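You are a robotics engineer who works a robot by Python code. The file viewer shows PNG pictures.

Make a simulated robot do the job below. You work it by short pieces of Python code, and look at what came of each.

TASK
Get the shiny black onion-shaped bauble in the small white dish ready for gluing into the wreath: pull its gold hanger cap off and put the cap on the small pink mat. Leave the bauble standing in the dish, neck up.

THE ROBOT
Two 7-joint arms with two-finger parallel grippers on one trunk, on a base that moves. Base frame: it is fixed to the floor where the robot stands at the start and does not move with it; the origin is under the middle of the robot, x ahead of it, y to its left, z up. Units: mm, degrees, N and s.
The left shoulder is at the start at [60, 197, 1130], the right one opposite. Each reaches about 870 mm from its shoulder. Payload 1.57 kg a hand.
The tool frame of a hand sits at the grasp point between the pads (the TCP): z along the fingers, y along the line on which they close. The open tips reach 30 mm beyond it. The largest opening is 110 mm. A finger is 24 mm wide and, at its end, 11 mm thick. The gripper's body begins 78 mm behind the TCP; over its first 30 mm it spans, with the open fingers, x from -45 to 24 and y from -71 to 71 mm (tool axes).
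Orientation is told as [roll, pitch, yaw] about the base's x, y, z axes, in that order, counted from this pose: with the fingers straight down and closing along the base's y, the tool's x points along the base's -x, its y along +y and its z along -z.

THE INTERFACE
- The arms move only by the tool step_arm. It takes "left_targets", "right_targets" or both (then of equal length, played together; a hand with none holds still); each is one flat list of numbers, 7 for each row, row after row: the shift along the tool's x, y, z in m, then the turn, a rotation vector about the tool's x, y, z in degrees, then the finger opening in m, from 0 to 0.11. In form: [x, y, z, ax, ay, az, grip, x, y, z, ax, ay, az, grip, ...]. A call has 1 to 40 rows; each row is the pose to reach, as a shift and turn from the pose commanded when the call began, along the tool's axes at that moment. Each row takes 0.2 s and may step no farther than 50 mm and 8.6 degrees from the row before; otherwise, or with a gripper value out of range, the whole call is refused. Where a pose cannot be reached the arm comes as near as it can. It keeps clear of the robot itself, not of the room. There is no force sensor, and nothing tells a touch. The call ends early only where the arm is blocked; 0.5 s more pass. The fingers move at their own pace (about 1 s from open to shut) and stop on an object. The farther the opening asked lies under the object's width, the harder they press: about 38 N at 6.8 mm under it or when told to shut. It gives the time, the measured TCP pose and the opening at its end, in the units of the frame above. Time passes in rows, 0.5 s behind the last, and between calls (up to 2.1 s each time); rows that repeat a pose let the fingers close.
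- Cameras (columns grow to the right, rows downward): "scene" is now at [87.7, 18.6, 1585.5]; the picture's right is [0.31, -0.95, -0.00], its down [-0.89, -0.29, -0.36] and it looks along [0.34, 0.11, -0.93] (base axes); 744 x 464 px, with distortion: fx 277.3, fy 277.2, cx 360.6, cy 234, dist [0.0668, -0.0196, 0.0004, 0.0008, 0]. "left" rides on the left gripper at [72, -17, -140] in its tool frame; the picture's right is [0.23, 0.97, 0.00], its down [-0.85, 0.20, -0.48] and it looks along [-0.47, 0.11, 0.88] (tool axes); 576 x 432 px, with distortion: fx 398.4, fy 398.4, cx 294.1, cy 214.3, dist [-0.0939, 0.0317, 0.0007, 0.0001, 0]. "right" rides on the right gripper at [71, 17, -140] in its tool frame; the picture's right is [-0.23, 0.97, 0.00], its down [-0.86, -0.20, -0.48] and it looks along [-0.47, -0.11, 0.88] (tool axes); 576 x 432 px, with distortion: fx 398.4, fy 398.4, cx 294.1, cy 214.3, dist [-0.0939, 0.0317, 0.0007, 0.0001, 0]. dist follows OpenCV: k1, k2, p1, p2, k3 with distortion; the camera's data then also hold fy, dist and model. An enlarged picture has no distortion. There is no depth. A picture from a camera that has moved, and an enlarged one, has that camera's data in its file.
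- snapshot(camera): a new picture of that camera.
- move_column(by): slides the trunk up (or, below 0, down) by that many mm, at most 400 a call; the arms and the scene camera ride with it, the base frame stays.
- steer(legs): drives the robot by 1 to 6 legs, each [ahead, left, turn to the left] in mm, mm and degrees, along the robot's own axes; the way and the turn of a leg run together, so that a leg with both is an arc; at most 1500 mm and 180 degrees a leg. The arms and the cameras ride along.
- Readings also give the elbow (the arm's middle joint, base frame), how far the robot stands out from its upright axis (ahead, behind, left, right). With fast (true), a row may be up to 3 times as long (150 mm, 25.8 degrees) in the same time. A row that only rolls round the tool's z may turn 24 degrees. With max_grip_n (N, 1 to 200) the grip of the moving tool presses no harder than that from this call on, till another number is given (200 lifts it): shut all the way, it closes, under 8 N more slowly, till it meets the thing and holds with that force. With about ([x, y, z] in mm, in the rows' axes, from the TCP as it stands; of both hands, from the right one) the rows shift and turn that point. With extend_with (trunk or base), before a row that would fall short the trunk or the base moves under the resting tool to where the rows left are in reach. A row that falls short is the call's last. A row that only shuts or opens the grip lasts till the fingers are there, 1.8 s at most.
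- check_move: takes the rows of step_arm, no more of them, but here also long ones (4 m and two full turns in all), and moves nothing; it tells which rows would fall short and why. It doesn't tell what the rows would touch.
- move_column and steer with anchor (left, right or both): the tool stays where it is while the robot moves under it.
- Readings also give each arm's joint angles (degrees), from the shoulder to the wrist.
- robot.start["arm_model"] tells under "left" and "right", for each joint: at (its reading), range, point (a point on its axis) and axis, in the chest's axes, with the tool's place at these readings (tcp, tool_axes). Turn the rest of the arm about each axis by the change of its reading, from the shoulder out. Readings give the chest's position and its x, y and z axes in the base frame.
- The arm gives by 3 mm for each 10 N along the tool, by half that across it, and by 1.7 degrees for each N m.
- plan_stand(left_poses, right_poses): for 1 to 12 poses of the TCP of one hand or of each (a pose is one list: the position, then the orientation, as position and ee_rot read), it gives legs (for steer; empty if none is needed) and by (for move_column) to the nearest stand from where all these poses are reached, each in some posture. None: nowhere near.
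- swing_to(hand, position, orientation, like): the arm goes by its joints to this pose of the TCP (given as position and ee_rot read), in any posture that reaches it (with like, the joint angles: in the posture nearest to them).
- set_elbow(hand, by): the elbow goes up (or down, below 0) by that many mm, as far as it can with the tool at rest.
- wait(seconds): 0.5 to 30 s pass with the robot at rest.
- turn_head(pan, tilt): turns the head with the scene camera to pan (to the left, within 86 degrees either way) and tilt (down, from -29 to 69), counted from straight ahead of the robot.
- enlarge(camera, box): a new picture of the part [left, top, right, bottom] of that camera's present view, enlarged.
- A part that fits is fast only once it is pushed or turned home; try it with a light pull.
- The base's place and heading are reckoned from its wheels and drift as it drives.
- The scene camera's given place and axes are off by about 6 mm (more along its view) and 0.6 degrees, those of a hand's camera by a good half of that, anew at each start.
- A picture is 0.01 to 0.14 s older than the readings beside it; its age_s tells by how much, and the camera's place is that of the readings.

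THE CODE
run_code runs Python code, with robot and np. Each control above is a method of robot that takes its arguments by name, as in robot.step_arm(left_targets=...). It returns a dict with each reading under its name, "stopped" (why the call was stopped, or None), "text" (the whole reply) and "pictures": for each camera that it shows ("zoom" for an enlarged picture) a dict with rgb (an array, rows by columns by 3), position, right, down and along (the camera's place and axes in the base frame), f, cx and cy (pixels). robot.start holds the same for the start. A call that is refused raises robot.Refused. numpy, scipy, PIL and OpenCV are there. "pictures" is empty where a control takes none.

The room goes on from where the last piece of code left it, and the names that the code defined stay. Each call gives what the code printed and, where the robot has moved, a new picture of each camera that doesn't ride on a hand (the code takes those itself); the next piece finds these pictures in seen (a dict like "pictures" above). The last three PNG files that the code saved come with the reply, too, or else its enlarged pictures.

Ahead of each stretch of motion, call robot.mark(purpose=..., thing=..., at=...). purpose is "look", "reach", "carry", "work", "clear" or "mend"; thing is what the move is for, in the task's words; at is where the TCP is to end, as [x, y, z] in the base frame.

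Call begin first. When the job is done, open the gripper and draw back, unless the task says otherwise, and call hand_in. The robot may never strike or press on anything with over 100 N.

Request:
begin()

```text
The code runs in /workdir/runs/start0.
time: 0.0
left_position: [400.6, 206.8, 959.8]
left_ee_rot: [0.0, 0.1, 0.0]
left_opening: 110.1
left_joint angles: [1.3, 14.9, -0.2, 125.5, 0.1, 39.6, -1.6]
left_elbow: [176.2, 199.5, 1420.2]
right_position: [364.1, -115.1, 1022.5]
right_ee_rot: [0.1, 0.1, 0.0]
right_opening: 110.1
right_joint angles: [-11.4, 3.1, 4.1, 126.6, -0.3, 50.2, 15.6]
right_elbow: [111.7, -184.6, 1437.6]
trunk travel left (down, up): [-625.0, 365.0]
robot x, y, heading: [0.0, -2.2, 0.2]
stands out: [445.0, 290.0, 277.0, 276.0]
chest position: [1.9, -0.2, 1128.9]
chest axes: [[1.0, 0.0, -0.0016], [0.0, 1.0, -0.0003], [0.0016, 0.0003, 1.0]]
head pan, tilt: [18.3, 68.8]
at 0 s; pictures: scene
```

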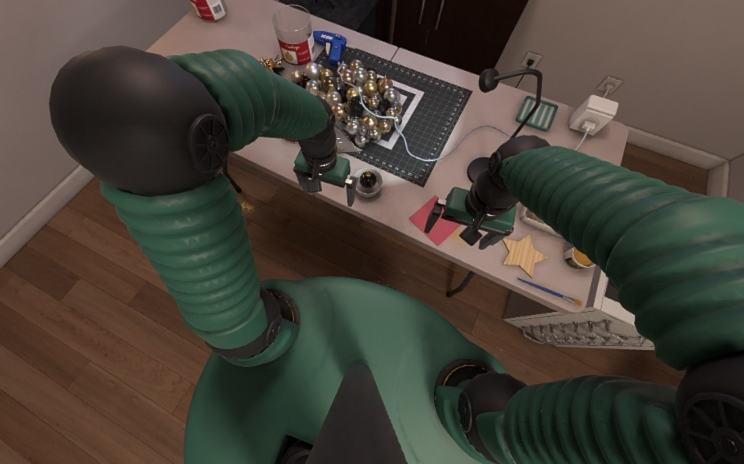

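```python
from PIL import Image
import json
print({k:(v if k not in('pictures','arm_model','text') else '') for k,v in robot.start.items()})
print(robot.start['arm_model'])
def sv(p,n):
    Image.fromarray(np.asarray(p['rgb']).astype(np.uint8)).save(n)
def info(p):
    return {k:v for k,v in p.items() if k!='rgb'}
z=robot.enlarge(camera='scene',box=[320,140,420,215])['pictures']['zoom'];sv(z,'z.png');print(info(z)); Z0=z
L0=robot.snapshot(camera='left')['pictures']['left'];sv(L0,'l.png');print(info(L0))
R0=robot.snapshot(camera='right')['pictures']['right'];sv(R0,'r.png');print(info(R0))
S0=robot.start['pictures']['scene'];print(info(S0))
```

```text
{'stopped': None, 'text': '', 'time': 0.0, 'left_position': [400.6, 206.8, 959.8], 'left_ee_rot': [0.0, 0.1, 0.0], 'left_opening': 110.1, 'left_joint angles': [1.3, 14.9, -0.2, 125.5, 0.1, 39.6, -1.6], 'left_elbow': [176.2, 199.5, 1420.2], 'right_position': [364.1, -115.1, 1022.5], 'right_ee_rot': [0.1, 0.1, 0.0], 'right_opening': 110.1, 'right_joint angles': [-11.4, 3.1, 4.1, 126.6, -0.3, 50.2, 15.6], 'right_elbow': [111.7, -184.6, 1437.6], 'trunk travel left (down, up)': [-625.0, 365.0], 'robot x, y, heading': [0.0, -2.2, 0.2], 'stands out': [445.0, 290.0, 277.0, 276.0], 'chest position': [1.9, -0.2, 1128.9], 'chest axes': [[1.0, 0.0, -0.0016], [0.0, 1.0, -0.0003], [0.0016, 0.0003, 1.0]], 'head pan, tilt': [18.3, 68.8], 'pictures': '', 'arm_model': ''}
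{'left': {'at': [1.26, 14.88, -0.23, 125.49, 0.09, 39.6, -1.56], 'range': [[-129.0, 129.0], [-18.0, 155.0], [-147.0, 147.0], [2.0, 147.0], [-164.0, 164.0], [-115.0, 115.0], [-172.0, 172.0]], 'point': [[58.3, 196.9, -98.9], [58.2, 196.9, 1.1], [82.0, 197.4, 91.2], [171.7, 199.5, 292.4], [262.3, 201.9, 238.9], [396.7, 205.5, 77.1], [396.8, 205.6, 7.1]], 'axis': [[-0.0016, -0.0003, 1.0], [-0.0221, 0.9998, 0.0002], [-0.2552, -0.0054, -0.9669], [-0.0259, 0.9997, 0.0013], [-0.6388, -0.0175, 0.7691], [-0.0271, 0.9996, 0.0002], [-0.0022, -0.0003, 1.0]], 'slides': [False, False, False, False, False, False, False], 'tcp': [397.2, 205.6, -165.9], 'tool_axes': [[-1.0, 0.0001, -0.0022], [0.0001, 1.0, 0.0003], [0.0022, 0.0003, -1.0]]}, 'right': {'at': [-11.38, 3.08, 4.05, 126.64, -0.31, 50.25, 15.61], 'range': [[-129.0, 129.0], [-18.0, 155.0], [-147.0, 147.0], [2.0, 147.0], [-164.0, 164.0], [-115.0, 115.0], [-172.0, 172.0]], 'point': [[58.3, -197.5, -99.0], [58.2, -197.5, 1.0], [62.9, -196.5, 94.1], [108.2, -184.9, 309.4], [203.5, -158.4, 273.6], [359.6, -114.9, 139.4], [359.8, -114.9, 69.4]], 'axis': [[0.0016, 0.0003, -1.0], [-0.1973, 0.9804, 0.0], [0.0511, 0.0103, 0.9986], [-0.2659, 0.964, 0.0036], [0.7419, 0.2071, -0.6377], [-0.2692, 0.9631, -0.0005], [0.0023, 0.0001, -1.0]], 'slides': [False, False, False, False, False, False, False], 'tcp': [360.2, -114.9, -103.6], 'tool_axes': [[-1.0, -0.0001, -0.0023], [-0.0001, 1.0, 0.0001], [0.0023, 0.0001, -1.0]]}}
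{'position': array([  87.7,   18.6, 1585.5]), 'right': array([ 3.140e-01, -9.494e-01, -2.000e-04]), 'down': array([-0.8855, -0.2927, -0.3609]), 'along': array([ 0.3425,  0.1135, -0.9326]), 'f': 1721.6, 'cx': 314.0, 'cy': 579.5, 'age_s': 0.048}
{'position': array([ 328.8,  190. , 1101. ]), 'right': array([-2.281e-01,  9.737e-01,  5.000e-04]), 'down': array([0.8551, 0.2001, 0.4783]), 'along': array([ 0.4656,  0.1096, -0.8782]), 'f': 398.4, 'cx': 294.1, 'cy': 214.3, 'fy': 398.4, 'dist': array([-0.0939,  0.0317,  0.0007,  0.0001,  0.    ]), 'model': 'radial', 'age_s': 0.045}
{'position': array([ 293.4,  -97.9, 1164.1]), 'right': array([ 0.2286,  0.9736, -0.0014]), 'down': array([ 0.8548, -0.2   ,  0.479 ]), 'along': array([ 0.466 , -0.1107, -0.8778]), 'f': 398.4, 'cx': 294.1, 'cy': 214.3, 'fy': 398.4, 'dist': array([-0.0939,  0.0317,  0.0007,  0.0001,  0.    ]), 'model': 'radial', 'age_s': 0.053}
{'position': array([  87.7,   18.6, 1585.5]), 'right': array([ 3.140e-01, -9.494e-01, -2.000e-04]), 'down': array([-0.8855, -0.2927, -0.3609]), 'along': array([ 0.3425,  0.1135, -0.9326]), 'f': 277.3, 'cx': 360.6, 'cy': 234.0, 'fy': 277.2, 'dist': array([ 0.0668, -0.0196,  0.0004,  0.0008,  0.    ]), 'model': 'radial', 'age_s': 0.048}
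at 0 s; pictures: z.png, l.png, r.png
```

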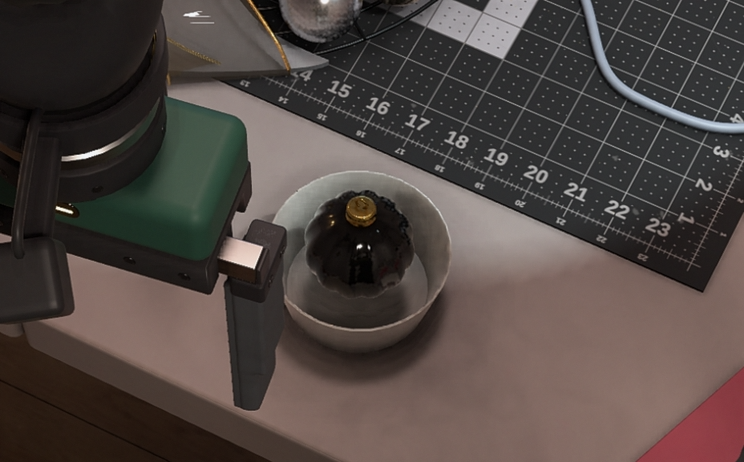

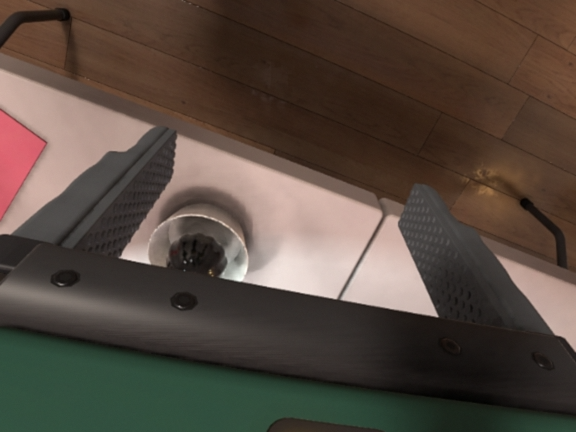

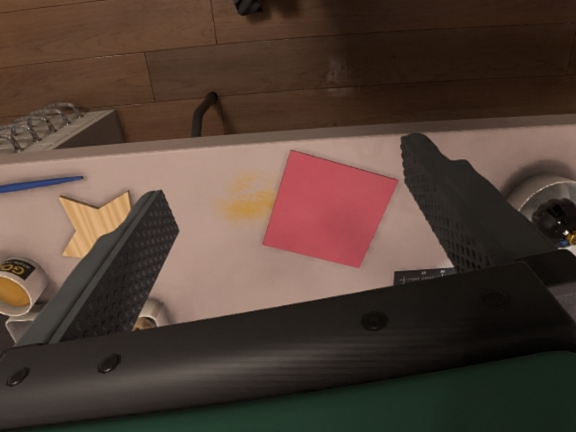

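```python
import cv2
def enl(cam,box,n):
    z=robot.enlarge(camera=cam,box=box)['pictures']['zoom'];sv(z,n);print(n,info(z),z['rgb'].shape);return z
Z1=enl('scene',[345,165,393,201],'z1.png')
Z2=enl('left',[138,190,258,280],'z2.png')
Z3=enl('right',[476,170,576,260],'z3.png')
```

```text
z1.png {'position': array([  87.7,   18.6, 1585.5]), 'right': array([ 3.140e-01, -9.494e-01, -2.000e-04]), 'down': array([-0.8855, -0.2927, -0.3609]), 'along': array([ 0.3425,  0.1135, -0.9326]), 'f': 3575.6, 'cx': 263.8, 'cy': 886.9, 'age_s': 0.048} (462, 744, 3)
z2.png {'position': array([ 328.8,  190. , 1101. ]), 'right': array([-2.281e-01,  9.737e-01,  5.000e-04]), 'down': array([0.8551, 0.2001, 0.4783]), 'along': array([ 0.4656,  0.1096, -0.8782]), 'f': 1871.8, 'cx': 745.5, 'cy': 118.9, 'age_s': 0.045} (435, 576, 3)
z3.png {'position': array([ 293.4,  -97.9, 1164.1]), 'right': array([ 0.2286,  0.9736, -0.0014]), 'down': array([ 0.8548, -0.2   ,  0.479 ]), 'along': array([ 0.466 , -0.1107, -0.8778]), 'f': 1844.0, 'cx': -822.4, 'cy': 214.9, 'age_s': 0.053} (435, 576, 3)
at 0 s; pictures: z1.png, z2.png, z3.png
```

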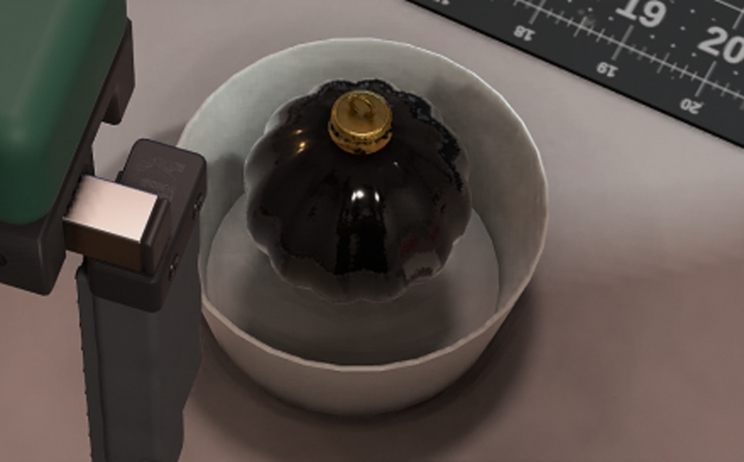

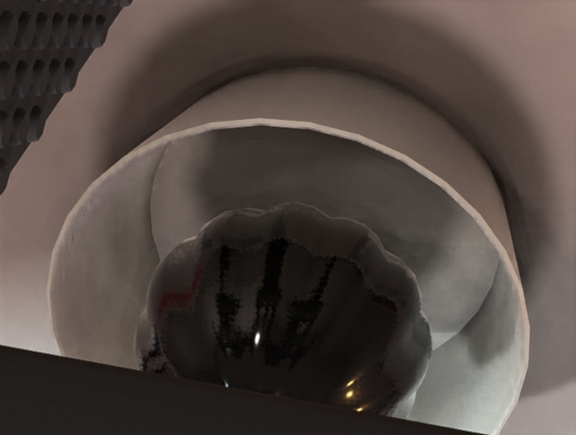

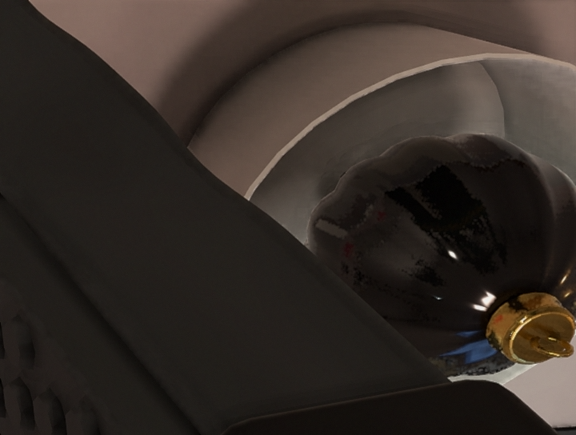

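```python
def ray(p,u,v):
    if 'dist' in p:
        K=np.array([[p['f'],0,p['cx']],[0,p.get('fy',p['f']),p['cy']],[0,0,1.]])
        x,y=cv2.undistortPoints(np.array([[[u,v]]],float),K,np.array(p['dist'],float))[0,0]
    else: x,y=(u-p['cx'])/p['f'],(v-p['cy'])/p['f']
    d=x*np.array(p['right'])+y*np.array(p['down'])+np.array(p['along'])
    return np.array(p['position'],float),d/np.linalg.norm(d)
def tri(*obs):
    A=np.zeros((3,3));b=np.zeros(3);rs=[ray(*o) for o in obs]
    for o,d in rs:
        M=np.eye(3)-np.outer(d,d);A+=M;b+=M@o
    x=np.linalg.solve(A,b)
    return x.round(1),[round(float(np.linalg.norm(np.cross(x-o,d))),1) for o,d in rs]
def onz(p,u,v,z):
    o,d=ray(p,u,v);return (o+d*(z-o[2])/d[2]).round(1)
def proj(p,X):
    X=np.atleast_2d(X).astype(float)-np.array(p['position'])
    c=np.stack([X@np.array(p['right']),X@np.array(p['down']),X@np.array(p['along'])],1)
    x,y=c[:,0]/c[:,2],c[:,1]/c[:,2]
    if 'dist' in p:
        k1,k2,p1,p2,k3=p['dist'];r2=x*x+y*y;s=1+k1*r2+k2*r2*r2
        x,y=x*s+2*p1*x*y+p2*(r2+2*x*x),y*s+p1*(r2+2*y*y)+2*p2*x*y
    return np.stack([p['cx']+p['f']*x,p['cy']+p['f']*y],1)
print('cap top',tri((Z1,361,113),(Z3,543,337)))
Z4=enl('scene',[400,185,480,255],'z4.png')
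Z5=enl('right',[240,130,420,280],'z5.png')
Z6=enl('scene',[290,100,470,230],'z6.png')
```

```text
cap top (array([586.6, 156.6, 802.8]), [1.6, 1.6])
z4.png {'position': array([  87.7,   18.6, 1585.5]), 'right': array([ 3.140e-01, -9.494e-01, -2.000e-04]), 'down': array([-0.8855, -0.2927, -0.3609]), 'along': array([ 0.3425,  0.1135, -0.9326]), 'f': 1834.2, 'cx': -147.9, 'cy': 323.2, 'age_s': 0.048} (462, 744, 3)
z5.png {'position': array([ 293.4,  -97.9, 1164.1]), 'right': array([ 0.2286,  0.9736, -0.0014]), 'down': array([ 0.8548, -0.2   ,  0.479 ]), 'along': array([ 0.466 , -0.1107, -0.8778]), 'f': 1141.0, 'cx': 183.1, 'cy': 244.9, 'age_s': 0.053} (435, 576, 3)
z6.png {'position': array([  87.7,   18.6, 1585.5]), 'right': array([ 3.140e-01, -9.494e-01, -2.000e-04]), 'down': array([-0.8855, -0.2927, -0.3609]), 'along': array([ 0.3425,  0.1135, -0.9326]), 'f': 998.7, 'cx': 303.8, 'cy': 476.1, 'age_s': 0.048} (462, 744, 3)
at 0 s; pictures: z4.png, z5.png, z6.png
```

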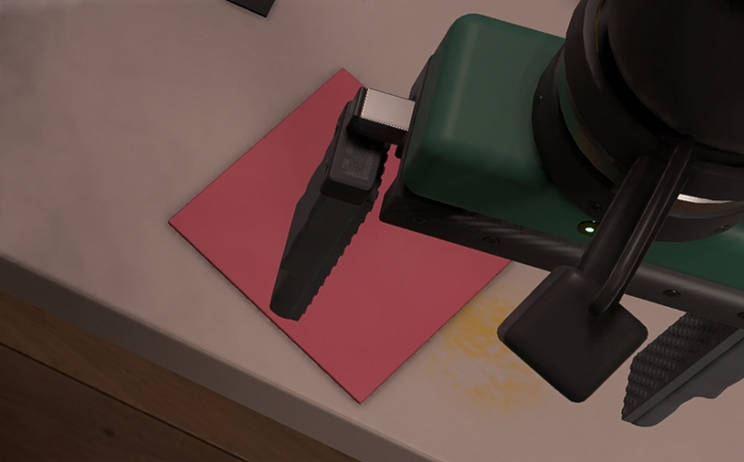

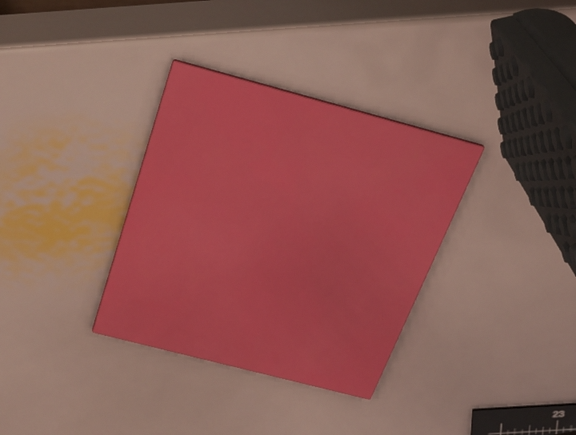

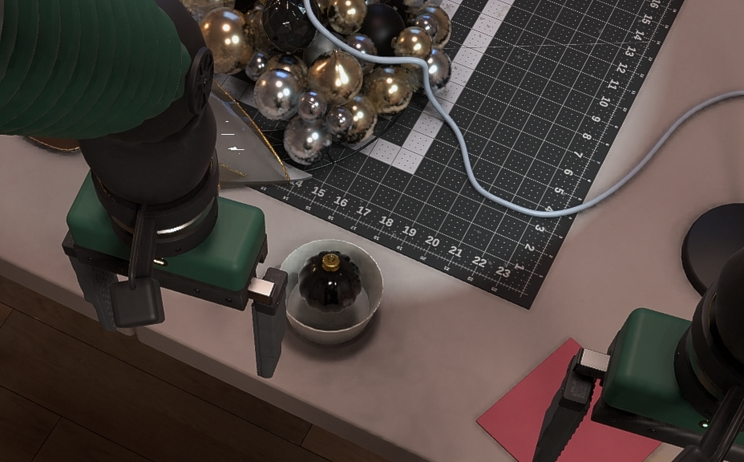

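```python
print(tri((Z4,168,221),(Z5,484,146)))
print(tri((Z4,361,402),(Z5,174,60)))
print(tri((Z4,343,68),(Z5,370,399)))
print(tri((Z4,266,16),(Z5,472,409)))
print('mat corner w/ left',tri((Z4,168,221),(Z5,484,146),(L0,47,143)), tri((Z5,484,146),(L0,47,143)))
from scipy.optimize import least_squares
rim1=[(360,39),(300,46),(240,75),(200,112),(440,58),(500,99),(535,155),(548,215),(536,275),(495,327),(430,360),(350,369),(280,355),(225,320)]
rim2=[(50,290),(62,235),(100,180),(160,137),(260,122),(350,137),(430,180),(495,240),(525,310),(524,375),(60,350)]
rim3=[(250,195),(290,145),(345,102),(410,72),(480,56),(550,59)]
def fitc(sets,x0):
    def res(x):
        r=[]
        for p,pts in sets:
            for u,v in pts:
                o,d=ray(p,u,v);X=o+d*(x[2]-o[2])/d[2]
                r.append(np.hypot(X[0]-x[0],X[1]-x[1])-x[3])
        return r
    s=least_squares(res,x0);return s.x.round(1),np.round(s.fun,1)
print(fitc([(Z1,rim1),(Z2,rim2),(Z3,rim3)],[580,156,770,45]))
print(fitc([(Z2,rim2),(Z3,rim3)],[580,156,770,45]))
print(fitc([(Z1,rim1),(Z2,rim2)],[580,156,770,45]))
```

```text
(array([524.1, -14.4, 693.6]), [0.5, 0.5])
(array([ 466.6, -141.3,  662.5]), [2.8, 2.8])
(array([639.9, -83.5, 704.3]), [3.5, 3.5])
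(array([659. , -35.4, 702.8]), [2.9, 2.9])
mat corner w/ left (array([502.4, -18. , 735.6]), [5.3, 4.1, 2.7]) (array([503.3, -21.4, 732.9]), [1.9, 1.9])
(array([573.6, 150.9, 778.2,  50.3]), array([ 1.5,  2.3,  2.3,  2.4, -0.4, -1.9, -3.4, -3.2, -2.3, -2. , -2.3,
       -2. , -0.7, -0.2,  1.1,  1.9,  2.6,  3.7,  2.6,  1.7,  0.1, -0.2,
       -1.4, -2.5, -0.1,  3.6,  2.7,  1.2, -0.7, -2.4, -4. ]))
(array([574.9, 148.6, 775.2,  50.2]), array([-0.2,  0.4,  1.1,  2.5,  1.9,  1.6,  0.7,  1.2,  0.7, -0. , -1. ,
        0.1, -0.4, -1.1, -2.1, -2.5, -2.6]))
(array([565.7, 151.4, 790.2,  49.5]), array([ 1.4,  1.4,  0.6,  0.2,  0.6, -0. , -0.9, -0.5,  0.2, -0. , -1.1,
       -1.9, -1.5, -1.8, -0.9,  0.3,  1.4,  3. ,  2.5,  2. ,  0.6,  0.3,
       -1. , -2.4, -2.4]))
at 0 s; pictures: none, as the robot has not moved
```

```python
for z in (735,):
  for a,b in [((168,221),(484,146)),((361,402),(174,60)),((343,68),(370,399)),((266,16),(472,409))]:
    print(onz(Z4,*a,z),onz(Z5,*b,z))
  print(onz(Z5,93,331,z))
Z7=enl('left',[0,90,100,230],'z7.png')
Z8=enl('left',[300,170,440,310],'z8.png')
Z9=enl('scene',[220,140,330,215],'z9.png')
```

```text
[503.3 -12.8 735. ] [504.4 -21.7 735. ]
[ 438.9 -127.2  735. ] [ 439.7 -136.5  735. ]
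[617.5 -77.7 735. ] [619.9 -86.4 735. ]
[635.4 -31.8 735. ] [636.4 -41.1 735. ]
[ 554.7 -201.2  735. ]
z7.png {'position': array([ 328.8,  190. , 1101. ]), 'right': array([-2.281e-01,  9.737e-01,  5.000e-04]), 'down': array([0.8551, 0.2001, 0.4783]), 'along': array([ 0.4656,  0.1096, -0.8782]), 'f': 1175.0, 'cx': 930.2, 'cy': 387.0, 'age_s': 0.045} (435, 576, 3)
z8.png {'position': array([ 328.8,  190. , 1101. ]), 'right': array([-2.281e-01,  9.737e-01,  5.000e-04]), 'down': array([0.8551, 0.2001, 0.4783]), 'along': array([ 0.4656,  0.1096, -0.8782]), 'f': 1219.1, 'cx': 51.9, 'cy': 137.4, 'age_s': 0.045} (435, 576, 3)
z9.png {'position': array([  87.7,   18.6, 1585.5]), 'right': array([ 3.140e-01, -9.494e-01, -2.000e-04]), 'down': array([-0.8855, -0.2927, -0.3609]), 'along': array([ 0.3425,  0.1135, -0.9326]), 'f': 1716.2, 'cx': 894.9, 'cy': 577.6, 'age_s': 0.048} (462, 744, 3)
at 0 s; pictures: z7.png, z8.png, z9.png
```

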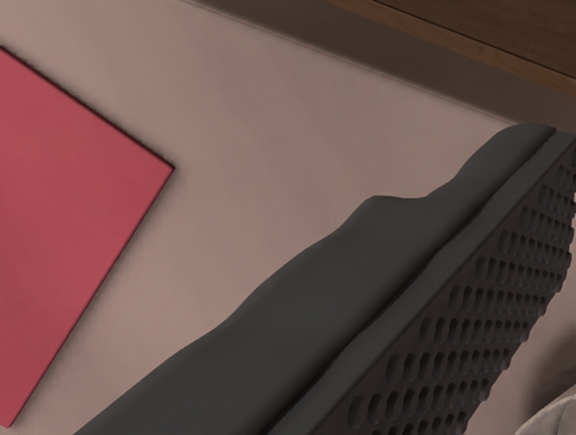

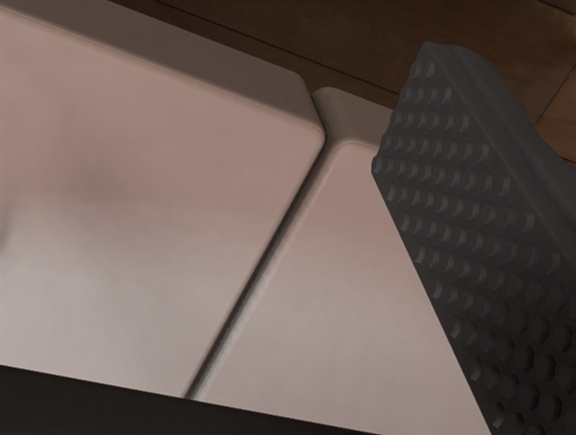

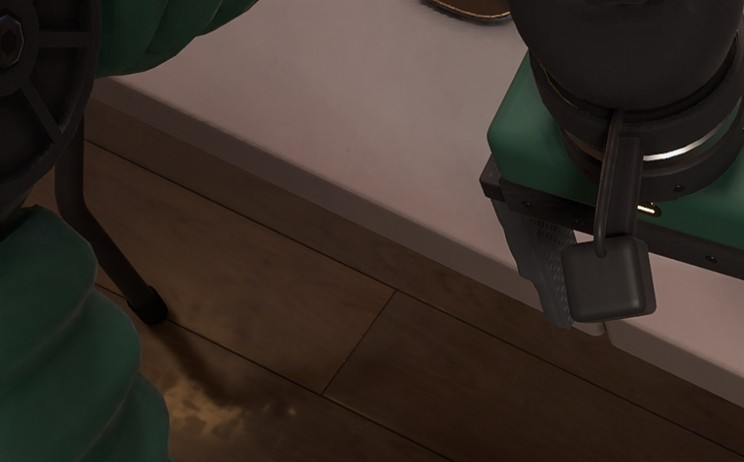

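```python
from scipy.spatial.transform import Rotation as Rot
def adj(p,e):
    q=dict(p);R=Rot.from_rotvec(np.radians(e[3:])).as_matrix()
    q['position']=np.array(p['position'])+e[:3]
    for k in('right','down','along'):q[k]=R@np.array(p[k])
    return q
def un(x):
    return x[0:6],x[6:12],x[12:18],x[18:]
ball1=[(247,185),(252,225),(280,277),(335,300),(390,298),(440,275),(470,215),(467,165),(440,112),(390,85),(345,80),(290,102),(262,140)]
ball2=[(140,335),(152,280),(185,240),(230,210),(290,203),(355,222),(400,262),(430,335),(425,370)]
ball3=[(309,230),(330,185),(370,158),(420,136),(480,135),(525,150),(560,172)]
def res(x):
    es,el,er,y=un(x);r=[]
    r+=list(es[:3]/4)+list(es[3:]/.4)+list(el[:3]/2.2)+list(el[3:]/.22)+list(er[:3]/2.2)+list(er[3:]/.22)
    zt=y[0];c=y[1:9].reshape(4,2);rim=y[9:13];cap=y[13:16];b=y[16:20]
    def pt(p,e,X,uv,s=1):
        o,d=ray(adj(p,e),*uv);r.extend(np.cross(X-o,d)/s)
    for i,(a,bb) in enumerate([((168,221),(484,146)),((361,402),(174,60)),((343,68),(370,399)),((266,16),(472,409))]):
        X=np.r_[c[i],zt];pt(Z4,es,X,a,.5);pt(Z5,er,X,bb,.5)
    pt(Z7,el,np.r_[c[0],zt],(174,168),.5)
    pt(Z1,es,cap,(361,113),.5);pt(Z3,er,cap,(543,337),.5)
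    for p,e,pts in[(Z1,es,rim1),(Z2,el,rim2),(Z3,er,rim3)]:
        q=adj(p,e)
        for u,v in pts:
            o,d=ray(q,u,v);X=o+d*(rim[2]-o[2])/d[2];r.append((np.hypot(X[0]-rim[0],X[1]-rim[1])-rim[3])/.7)
    for p,e,pts in[(Z1,es,ball1),(Z2,el,ball2),(Z3,er,ball3)]:
        q=adj(p,e)
        for u,v in pts:
            o,d=ray(q,u,v);r.append((np.linalg.norm(np.cross(b[:3]-o,d))-b[3])/1.5)
    return np.array(r)
x0=np.r_[np.zeros(18),735,504,-21,440,-136,620,-86,636,-41,574,150,778,50,580,150,810,575,150,780,30]
s=least_squares(res,x0);es,el,er,y=un(s.x)
np.set_printoptions(suppress=True,precision=2,linewidth=150)
print(es,el,er);print('zt',y[0],'corners',y[1:9],'rim',y[9:13],'cap',y[13:16],'ball',y[16:20],s.cost)
print(np.sqrt(np.diag(np.linalg.inv(s.jac.T@s.jac)))[18:]);print(s.fun.round(1))
```

```text
[ 0.05 -0.46  2.13 -0.42  0.11 -0.05] [ 1.02 -1.32  0.13 -0.09 -0.12 -0.02] [-1.04  1.46 -0.77  0.04  0.04  0.09]
zt 738.1120934027354 corners [ 500.89  -20.1   437.   -134.1   615.23  -84.43  632.24  -39.08] rim [572.88 146.89 778.2   49.77] cap [574.13 147.89 817.62] ball [572.12 146.81 784.17  28.98] 11.230020428976207
[4.07 2.6  2.   2.33 2.34 3.41 2.27 3.51 2.16 3.1  2.03 3.87 0.43 3.19 2.11 3.86 3.26 2.06 4.15 0.4 ]
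[ 0.  -0.1  0.5 -1.   0.3 -0.1  0.5 -0.6  0.1 -0.4 -0.6 -0.1 -0.5  0.7 -0.4  0.2  0.2  0.4  0.6 -0.1  0.3 -0.3 -0.2 -0.2  0.1  0.   0.1 -0.1 -0.
 -0.  -0.3  0.3 -0.2  0.3 -0.3  0.2  0.4 -0.7  0.3 -0.4  0.8 -0.2 -0.3  0.2 -0.2 -0.  -0.1 -0.  -0.   0.1  0.   0.8  0.8  0.   0.  -0.2 -0.6 -1.3
 -0.2  1.4  1.6  0.4 -0.4  0.1 -0.5 -0.4 -0.3 -0.1  1.2 -0.  -0.3 -1.3  0.   0.2  0.1 -0.6 -0.4  0.   0.2 -0.2 -0.1  0.2  0.  -0.1  0.5 -0.5 -0.4
  0.7  0.4 -0.   0.2 -0.4 -0.2  0.1 -0.4 -0.4  0.2  0.2  0.5  0.1 -0.1 -0.1  0.6  0.3 -0.3  0.  -0.7 -0.1  0.  -0.2 -0.1]
at 0 s; pictures: none, as the robot has not moved
```

```python
A1,A2,A3=adj(Z1,es),adj(Z2,el),adj(Z3,er)
print('floor',fitc([(A1,[(212,240),(225,212),(498,275),(485,235)]),(A2,[(152,200),(160,155),(155,245),(495,270),(480,305),(445,340)]),(A3,[(490,75),(503,105),(505,130)])],[573,147,745,40]))
print('foot',fitc([(A1,[(270,398),(355,415),(420,405)]),(A2,[(230,82),(315,68),(400,85),(470,140)]),(A3,[(260,70),(330,33),(400,22)])],[573,147,745,40]))
import matplotlib
matplotlib.use('Agg');import matplotlib.pyplot as plt
plt.figure(figsize=(7,8))
for p,pts,c in[(A1,ball1,'r'),(A2,ball2,'g'),(A3,ball3,'b')]:
    for u,v in pts:
        o,d=ray(p,u,v);zs=np.linspace(735,825,50);X=o+d*((zs-o[2])/d[2])[:,None]
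        plt.plot(np.hypot(X[:,0]-573,X[:,1]-147),zs,c,lw=.6)
plt.xlim(0,55);plt.gca().set_aspect('equal');plt.grid();plt.savefig('prof.png')
Za=enl('scene',[356,166,382,186],'za.png')
Zb=enl('right',[536,208,576,250],'zb.png')
```

```text
floor (array([572.1, 147. , 739.3,  39.7]), array([ 0.7,  1.3, -0.1, -0.6, -0.2,  0.4,  0.5, -0.5, -0.2, -0.2, -0.5, -0.3, -0.2]))
foot (array([572.2, 147.2, 741.7,  42.6]), array([ 0.9, -0.2,  0.5, -0.2, -0.1,  0.7, -0.3, -0.2, -0.3, -0.8]))
Traceback (most recent call last):
  File "code7", line 5, in <module>
    import matplotlib
ModuleNotFoundError: No module named 'matplotlib'
at 0 s; pictures: none, as the robot has not moved
```

```python
im=np.full((900,600,3),255,np.uint8)
def P(r,z):return (int(r*10),int((825-z)*10))
for z in range(740,825,10):cv2.line(im,P(0,z),P(60,z),(200,200,200));cv2.putText(im,str(z),P(55,z),0,.5,(0,0,0))
for r in range(0,60,10):cv2.line(im,P(r,735),P(r,825),(200,200,200))
for p,pts,c in[(A1,ball1,(255,0,0)),(A2,ball2,(0,160,0)),(A3,ball3,(0,0,255))]:
    for u,v in pts:
        o,d=ray(p,u,v);zs=np.linspace(735,825,90);X=o+d*((zs-o[2])/d[2])[:,None]
        cv2.polylines(im,[np.array([P(a,b) for a,b in zip(np.hypot(X[:,0]-572.5,X[:,1]-147),zs)])],False,c,1,cv2.LINE_AA)
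Image.fromarray(im).save('prof.png')
Za=enl('scene',[356,166,382,186],'za.png')
Zb=enl('right',[536,208,576,250],'zb.png')
```

```text
za.png {'position': array([  87.7,   18.6, 1585.5]), 'right': array([ 0.31, -0.95, -0.  ]), 'down': array([-0.89, -0.29, -0.36]), 'along': array([ 0.34,  0.11, -0.93]), 'f': 4519.2, 'cx': 235.3, 'cy': 1173.6, 'age_s': 0.048} (462, 744, 3)
zb.png {'position': array([ 293.4,  -97.9, 1164.1]), 'right': array([ 0.23,  0.97, -0.  ]), 'down': array([ 0.85, -0.2 ,  0.48]), 'along': array([ 0.47, -0.11, -0.88]), 'f': 3957.2, 'cx': -2413.9, 'cy': 66.9, 'age_s': 0.053} (435, 576, 3)
at 0 s; pictures: prof.png, za.png, zb.png
```

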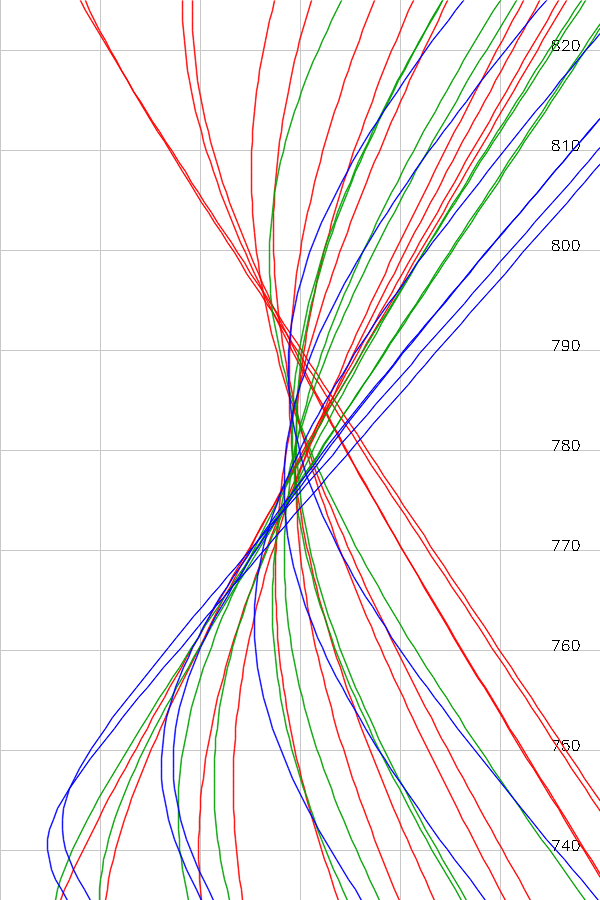

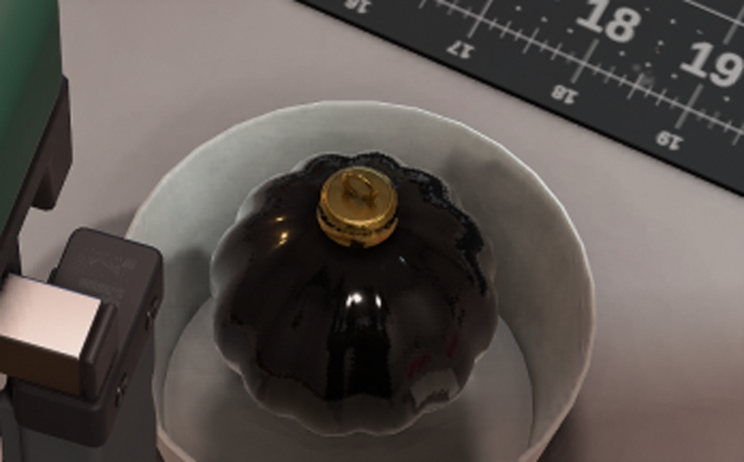

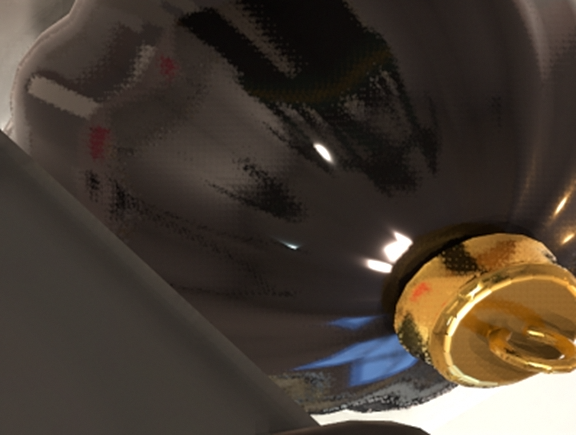

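```python
D=np.diag([-1.,1,-1])
def Rof(rpy): return Rot.from_euler('xyz',rpy,degrees=True).as_matrix()@D
def rpyof(R): return Rot.from_matrix(R@D).as_euler('xyz',degrees=True)
st=robot.start
def totool(p,pos,rpy):
    R=Rof(rpy);q=dict(p);q['position']=R.T@(np.array(p['position'])-pos)
    for k in('right','down','along'):q[k]=R.T@np.array(p[k])
    return q
def ony(p,u,v,y):
    o,d=ray(p,u,v);return (o+d*(y-o[1])/d[1]).round(1)
T8=totool(Z8,st['left_position'],st['left_ee_rot']);print(info(T8))
for uv in[(424,43),(372,170),(395,110),(490,430),(576,280)]:print(uv,ony(T8,*uv,55))
for uv in [(0,52),(200,140),(400,200)]:pass
print('edge',[onz(adj(Z6,es),u,v,736) for u,v in[(0,262),(400,440)]],[onz(adj(Z8,el),u,v,736) for u,v in[(0,15),(325,135)]])
print('leaf',onz(adj(Z6,es),310,177,745),onz(adj(Z6,es),220,187,745),'disc',onz(adj(Z6,es),55,150,740))
Zc=enl('left',[380,165,576,345],'zc.png')
Zd=enl('left',[0,110,200,270],'zd.png')
Ze=enl('scene',[335,168,371,212],'ze.png')
```

```text
{'position': array([  72.05,  -16.8 , -141.07]), 'right': array([ 0.23,  0.97, -0.  ]), 'down': array([-0.85,  0.2 , -0.48]), 'along': array([-0.47,  0.11,  0.88]), 'f': 1219.1, 'cx': 51.9, 'cy': 137.4, 'age_s': 0.045}
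(424, 43) [11.2 55.  26.7]
(372, 170) [-11.3  55.   26.4]
(395, 110) [-0.6 55.  27.1]
(490, 430) [-11.4  55.  -33.2]
(576, 280) [ 11.   55.  -34.2]
edge [array([519.3, 472.4, 736. ]), array([460.6,  41.8, 736. ])] [array([484.3, 207. , 736. ]), array([502.2, 324.1, 736. ])]
leaf [707.4 210.4 745. ] [666.7 293.2 745. ] disc [659.2 472.6 740. ]
zc.png {'position': array([ 328.8,  190. , 1101. ]), 'right': array([-0.23,  0.97,  0.  ]), 'down': array([0.86, 0.2 , 0.48]), 'along': array([ 0.47,  0.11, -0.88]), 'f': 918.6, 'cx': -151.5, 'cy': 119.1, 'age_s': 0.045} (435, 576, 3)
zd.png {'position': array([ 328.8,  190. , 1101. ]), 'right': array([-0.23,  0.97,  0.  ]), 'down': array([0.86, 0.2 , 0.48]), 'along': array([ 0.47,  0.11, -0.88]), 'f': 1031.0, 'cx': 810.9, 'cy': 284.5, 'age_s': 0.045} (435, 576, 3)
ze.png {'position': array([  87.7,   18.6, 1585.5]), 'right': array([ 0.31, -0.95, -0.  ]), 'down': array([-0.89, -0.29, -0.36]), 'along': array([ 0.34,  0.11, -0.93]), 'f': 2920.8, 'cx': 451.9, 'cy': 693.0, 'age_s': 0.048} (462, 744, 3)
at 0 s; pictures: zc.png, zd.png, ze.png
```

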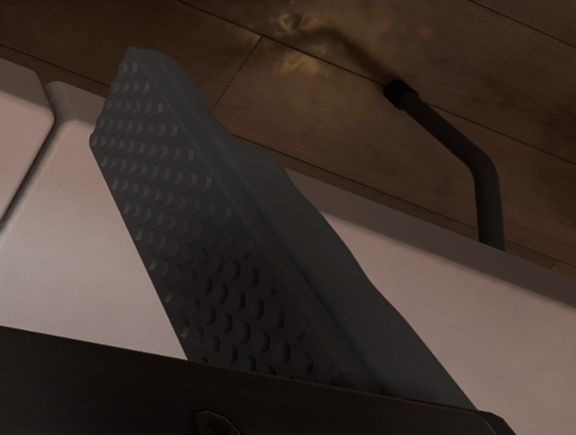

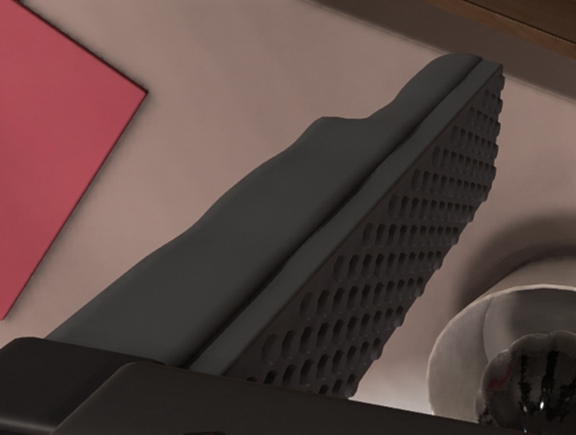

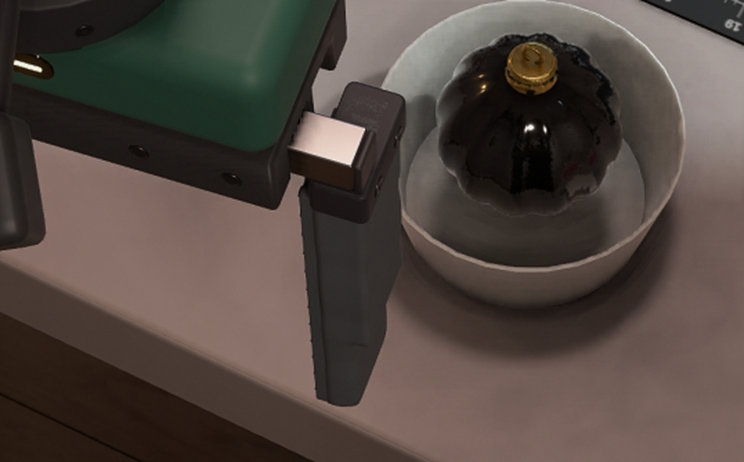

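```python
Zf=enl('scene',[440,50,600,200],'zf.png')
SA=adj(S0,es)
print('lamp base',onz(SA,487,170,745))
for z in(850,900,950,1000,1050,1100,1150):print(z,'head',onz(SA,488,80,z),'neck',onz(SA,540,73,z),onz(SA,538,103,z),onz(SA,518,130,z))
cmd={h:[np.array(st[h+'_position'],float),Rof(st[h+'_ee_rot']),0.11] for h in('left','right')}
def row(h,p,R,g):
    p0,R0,_=cmd[h]
    return list(R0.T@(np.array(p)-p0)/1000)+list(Rot.from_matrix(R0.T@R).as_rotvec(degrees=True))+[g]
def chk(**k):
    r=robot.check_move(**{h+'_targets':[float(x) for w in ws for x in row(h,*w)] for h,ws in k.items()});print(r['text'])
B=np.array([572.5,147,782])
RL=Rof([0,-70,-15]);zl=RL[:,2];xl=RL[:,0]
PL=B-20*zl-6*xl
print(PL)
chk(left=[(PL-70*zl+[0,0,5],RL,.08),(PL,RL,.07)])
for rpy in([0,0,0],[0,0,-15],[0,-15,0],[0,-15,20]):
    RR=Rof(rpy);c=np.array([573,147,810]);print(rpy)
    chk(right=[(c-30*RR[:,2]+[0,0,50],RR,.04),(c-30*RR[:,2],RR,.04)])
```

```text
zf.png {'position': array([  87.7,   18.6, 1585.5]), 'right': array([ 0.31, -0.95, -0.  ]), 'down': array([-0.89, -0.29, -0.36]), 'along': array([ 0.34,  0.11, -0.93]), 'f': 875.6, 'cx': -113.6, 'cy': 565.4, 'age_s': 0.048} (462, 744, 3)
lamp base [ 764.4 -232.1  745. ]
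850 head [1046.4 -140.   850. ] neck [1130.3 -305.2  850. ] [ 992.  -314.9  850. ] [ 860.5 -268.4  850. ]
900 head [ 981.4 -129.3  900. ] neck [1059.6 -283.3  900. ] [ 930.7 -292.4  900. ] [ 808.1 -249.   900. ]
950 head [ 916.4 -118.6  950. ] neck [ 989.  -261.4  950. ] [ 869.4 -269.8  950. ] [ 755.7 -229.6  950. ]
1000 head [ 851.5 -107.8 1000. ] neck [ 918.3 -239.5 1000. ] [ 808.1 -247.2 1000. ] [ 703.4 -210.1 1000. ]
1050 head [ 786.5  -97.1 1050. ] neck [ 847.6 -217.5 1050. ] [ 746.8 -224.6 1050. ] [ 651.  -190.7 1050. ]
1100 head [ 721.5  -86.4 1100. ] neck [ 776.9 -195.6 1100. ] [ 685.5 -202.1 1100. ] [ 598.6 -171.3 1100. ]
1150 head [ 656.5  -75.7 1150. ] neck [ 706.3 -173.7 1150. ] [ 624.3 -179.5 1150. ] [ 546.2 -151.9 1150. ]
[556.33 151.33 794.48]
every row is in reach
[0, 0, 0]
every row is in reach
[0, 0, -15]
every row is in reach
[0, -15, 0]
every row is in reach
[0, -15, 20]
every row is in reach
at 0 s; pictures: scene, zf.png
```

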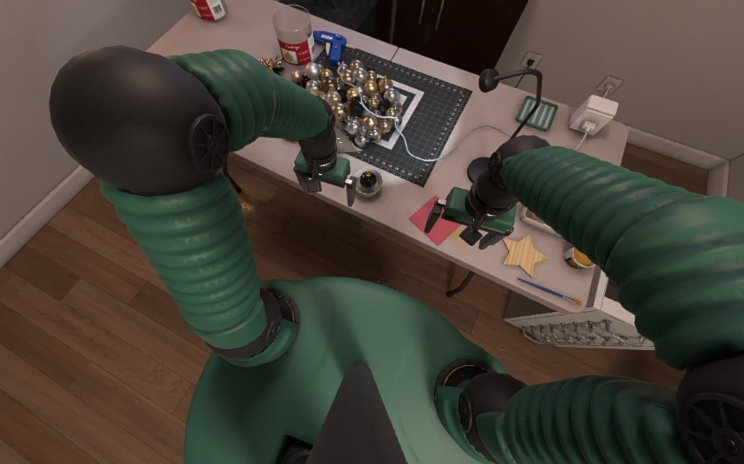

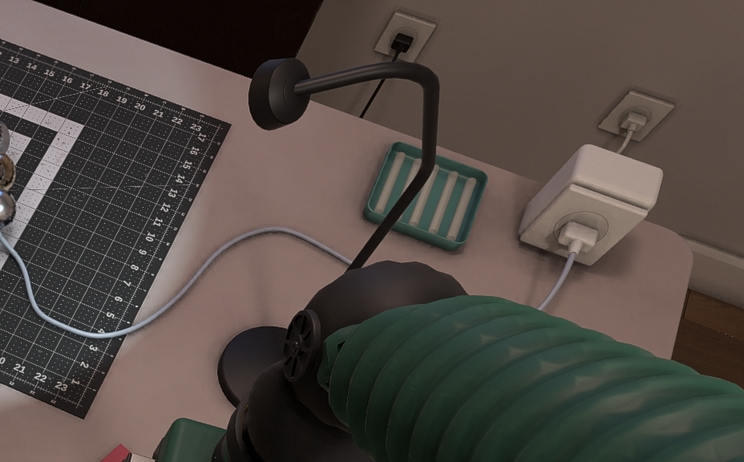

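```python
from scipy.spatial.transform import Slerp
last={}
def path(h,p,R=None,g=None,n=10,via=None,ease=True,hold=0,start=None):
    p0,R0,g0=start or cmd[h]
    R=R0 if R is None else R; g=g0 if g is None else g; p=np.array(p,float)
    sl=Slerp([0,1],Rot.from_matrix([R0,R]));out=[]
    for i in range(1,n+1):
        t=i/n;s=t*t*(3-2*t) if ease else t
        q=p0+(p-p0)*s if via is None else (1-s)**2*p0+2*s*(1-s)*np.array(via,float)+s*s*p
        out.append((q,sl(s).as_matrix(),g0+(g-g0)*s))
    return out+[out[-1]]*hold
def go(left=None,right=None,**kw):
    global last
    a={}
    for h,ws in(('left',left),('right',right)):
        if ws:a[h+'_targets']=[float(x) for w in ws for x in row(h,*w)]
    r=robot.step_arm(**a,**kw)
    for h,ws in(('left',left),('right',right)):
        if ws:cmd[h]=list(ws[-1])
    last=r
    print('stopped',r['stopped'],'t',r['time'])
    for h in('left','right'):print(h,r[h+'_position'],r[h+'_ee_rot'],r[h+'_opening'],'cmd',cmd[h][0].round(1),rpyof(cmd[h][1]).round(1),r[h+'_joint angles'])
    if r['stopped']:print(r['text'])
    return r
def snap(c,n=None):
    p=robot.snapshot(camera=c)['pictures'][c];sv(p,n or c+'.png');return p
RR=Rof([0,0,-15])
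pl=PL-60*zl+[0,0,6]; pr=np.array([568,135,905.])
wl=path('left',pl,RL,.078,n=16); wr=path('right',pr,RR,.034,n=16)
chk(left=wl,right=wr)
robot.mark(purpose='reach',thing='black bauble (left hand) and its gold hanger cap (right hand)',at=[float(v) for v in pl])
r=go(left=wl,right=wr);print(r['text'])
L1=snap('left');R1=snap('right');st1=r
```

```text
every row is in reach
stopped None t 5.0
left [501.4, 165.4, 823.4] [0.1, -70.0, -15.2] 79.0 cmd [501.9 165.9 821. ] [  0. -70. -15.] [30.4, 72.3, 18.1, 133.3, -28.4, -81.3, -28.8]
right [566.8, 136.4, 908.0] [-0.3, 0.0, -14.9] 34.0 cmd [568. 135. 905.] [  0.   0. -15.] [-26.8, 67.5, 18.2, 42.5, -17.9, 71.8, 54.6]
time: 5.0
left_position: [501.4, 165.4, 823.4]
left_ee_rot: [0.1, -70.0, -15.2]
left_opening: 79.0
left_joint angles: [30.4, 72.3, 18.1, 133.3, -28.4, -81.3, -28.8]
left_elbow: [327.7, 342.9, 1188.6]
right_position: [566.8, 136.4, 908.0]
right_ee_rot: [-0.3, 0.0, -14.9]
right_opening: 34.0
right_joint angles: [-26.8, 67.5, 18.2, 42.5, -17.9, 71.8, 54.6]
right_elbow: [327.8, -51.3, 1215.2]
left joints allow a turn about the tool's z of: [170.0, -260.0]
right joints allow a turn about the tool's z of: [0.0, -240.0]
trunk travel left (down, up): [-625.0, 365.0]
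robot x, y, heading: [0.0, -2.2, 0.2]
stands out: [618.0, 290.0, 415.0, 286.0]
chest position: [2.3, 1.1, 1127.8]
chest axes: [[1.0, 0.0, -0.0025], [0.0, 1.0, -0.0015], [0.0025, 0.0015, 1.0]]
head pan, tilt: [18.3, 68.8]
at 5 s; pictures: scene, left.png, right.png
```

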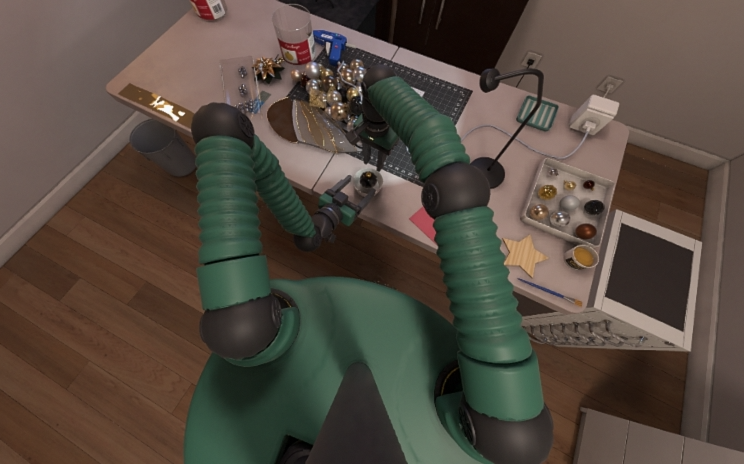

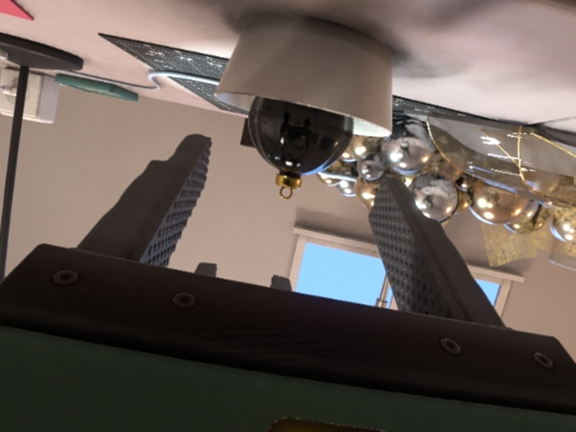

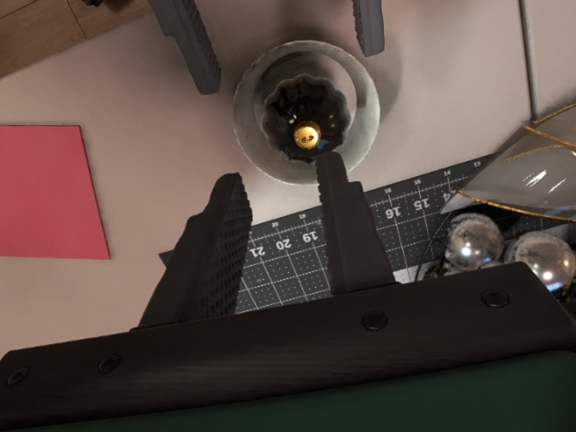

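```python
Lz=enl('left',[205,55,405,205],'lz.png')
Lc=enl('left',[240,135,336,207],'lc.png')
Rz=enl('right',[205,35,405,195],'rz.png')
```

```text
lz.png {'position': array([345.5, 190. , 804.5]), 'right': array([ 0.17,  0.96, -0.21]), 'down': array([-0.1 ,  0.23,  0.97]), 'along': array([ 0.98, -0.15,  0.14]), 'f': 1123.4, 'cx': 256.1, 'cy': 460.3, 'age_s': 0.027} (435, 576, 3)
lc.png {'position': array([345.5, 190. , 804.5]), 'right': array([ 0.17,  0.96, -0.21]), 'down': array([-0.1 ,  0.23,  0.97]), 'along': array([ 0.98, -0.15,  0.14]), 'f': 2378.5, 'cx': 324.8, 'cy': 477.3, 'age_s': 0.027} (435, 576, 3)
rz.png {'position': array([ 503.2,  169.9, 1048.1]), 'right': array([ 0.47,  0.88, -0.  ]), 'down': array([ 0.78, -0.41,  0.48]), 'along': array([ 0.42, -0.23, -0.88]), 'f': 1051.9, 'cx': 258.1, 'cy': 486.0, 'age_s': 0.035} (435, 576, 3)
at 5 s; pictures: lz.png, lc.png, rz.png
```

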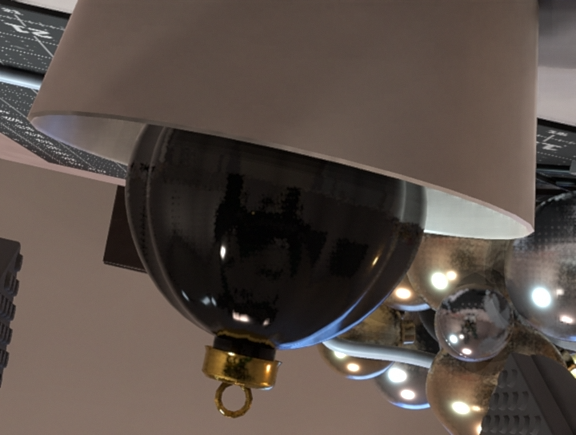

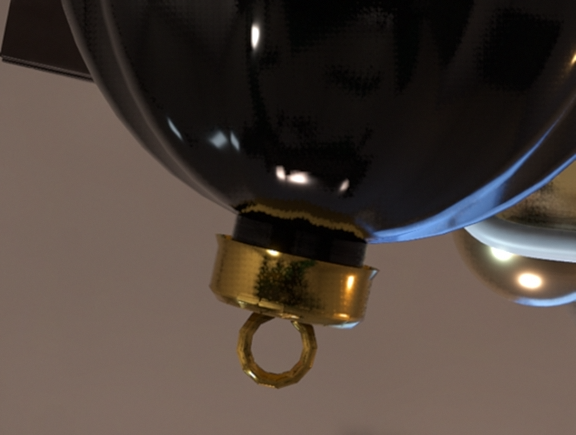

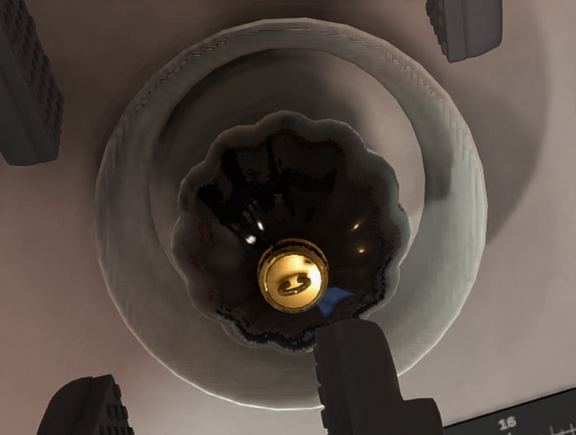

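```python
print('cap top',tri((Lc,286,307),(Rz,293,281)))
c0=tri((Lc,286,307),(Rz,293,281))[0]
def side(p,u,v,c):
    o,d=ray(p,u,v);n=np.r_[c[:2]-o[:2],0];n/=np.linalg.norm(n)
    X=o+d*((c-o)@n)/(d@n);t=np.array([-n[1],n[0],0]);return round(float((X-c)@t),1),round(float(X[2]),1)
for nm,pts in dict(capbot=[(217,235),(379,268)],captop=[(210,292),(362,324)],neck=[(237,212),(367,240)],loop=[(272,388),(238,345),(317,352)]).items():print(nm,[side(Lc,*q,c0) for q in pts])
print('left side',[side(Lz,*q,c0) for q in[(146,125),(131,155),(126,180),(127,215),(135,248),(150,278),(175,308),(210,332)]])
print('right side',[side(Lz,*q,c0) for q in[(424,187),(426,210),(421,240),(407,272),(385,300),(355,328),(320,344)]])
print('rim',[side(Lz,*q,c0) for q in[(29,120),(533,231)]])
rimR=[(96,210),(108,145),(150,80),(215,35),(280,19),(350,28),(420,68),(465,125),(487,205),(475,275),(440,335),(260,408),(190,388),(130,328),(103,265)]
for z in(775,777,779):
    X=np.array([onz(Rz,*q,z) for q in rimR]);s=least_squares(lambda x:np.hypot(X[:,0]-x[0],X[:,1]-x[1])-x[2],[573,147,50]);print(z,s.x,s.fun.round(1))
lob=[(173,243),(181,185),(218,135),(280,112),(340,123),(388,168),(408,228),(397,290),(300,352),(240,345),(193,303)]
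X=np.array([onz(Rz,*q,783) for q in lob]);s=least_squares(lambda x:np.hypot(X[:,0]-x[0],X[:,1]-x[1])-x[2],[573,147,30]);print(s.x,s.fun.round(1));print(np.degrees(np.arctan2(X[:,1]-s.x[1],X[:,0]-s.x[0])))
Lf=enl('left',[130,115,250,205],'lf.png');Lg=enl('left',[340,160,460,250],'lg.png');Rf=enl('right',[180,135,380,285],'rf.png')
```

```text
cap top (array([570.9, 145.7, 821.3]), [3.1, 3.1])
capbot [(-4.9, 815.8), (11.1, 815.6)]
captop [(-4.4, 821.3), (10.6, 821.2)]
neck [(-3.4, 813.2), (9.3, 813.2)]
loop [(3.4, 829.1), (-0.7, 825.7), (6.9, 824.8)]
left side [(-25.3, 775.7), (-27.0, 782.0), (-27.1, 787.0), (-25.5, 793.6), (-22.7, 799.6), (-18.5, 804.8), (-12.4, 809.6), (-4.5, 812.8)]
right side [(31.3, 775.5), (32.8, 779.8), (33.2, 785.8), (31.9, 792.6), (28.8, 799.0), (24.2, 805.8), (17.9, 810.4)]
rim [(-48.0, 779.8), (54.8, 779.2)]
775 [571.98 142.34  50.94] [-0.3  0.1  0.1  0.2  0.3  0.  -0.2 -0.1  0.3 -0.1 -0.6 -0.   1.1 -0.2 -0.7]
777 [571.46 142.53  50.56] [-0.3  0.1  0.1  0.1  0.2  0.  -0.1  0.   0.3 -0.1 -0.6  0.   1.1 -0.1 -0.7]
779 [570.98 142.75  50.18] [-0.4  0.1  0.1  0.1  0.3  0.1 -0.2 -0.   0.3 -0.1 -0.6  0.   1.1 -0.2 -0.7]
[571.65 142.25  30.61] [-0.8 -0.1  0.7  0.5  0.2 -0.7 -0.6  0.5  0.1  0.7 -0.4]
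[-116.18 -144.62 -173.3   157.18  129.59   98.75   67.57   36.78  -21.92  -52.26  -84.2 ]
lf.png {'position': array([345.5, 190. , 804.5]), 'right': array([ 0.17,  0.96, -0.21]), 'down': array([-0.1 ,  0.23,  0.97]), 'along': array([ 0.98, -0.15,  0.14]), 'f': 1858.6, 'cx': 781.9, 'cy': 476.1, 'age_s': 0.027} (435, 576, 3)
lg.png {'position': array([345.5, 190. , 804.5]), 'right': array([ 0.17,  0.96, -0.21]), 'down': array([-0.1 ,  0.23,  0.97]), 'along': array([ 0.98, -0.15,  0.14]), 'f': 1866.6, 'cx': -215.2, 'cy': 262.2, 'age_s': 0.027} (435, 576, 3)
rf.png {'position': array([ 503.2,  169.9, 1048.1]), 'right': array([ 0.47,  0.88, -0.  ]), 'down': array([ 0.78, -0.41,  0.48]), 'along': array([ 0.42, -0.23, -0.88]), 'f': 1136.1, 'cx': 329.0, 'cy': 230.1, 'age_s': 0.035} (435, 576, 3)
at 5 s; pictures: lf.png, lg.png, rf.png
```

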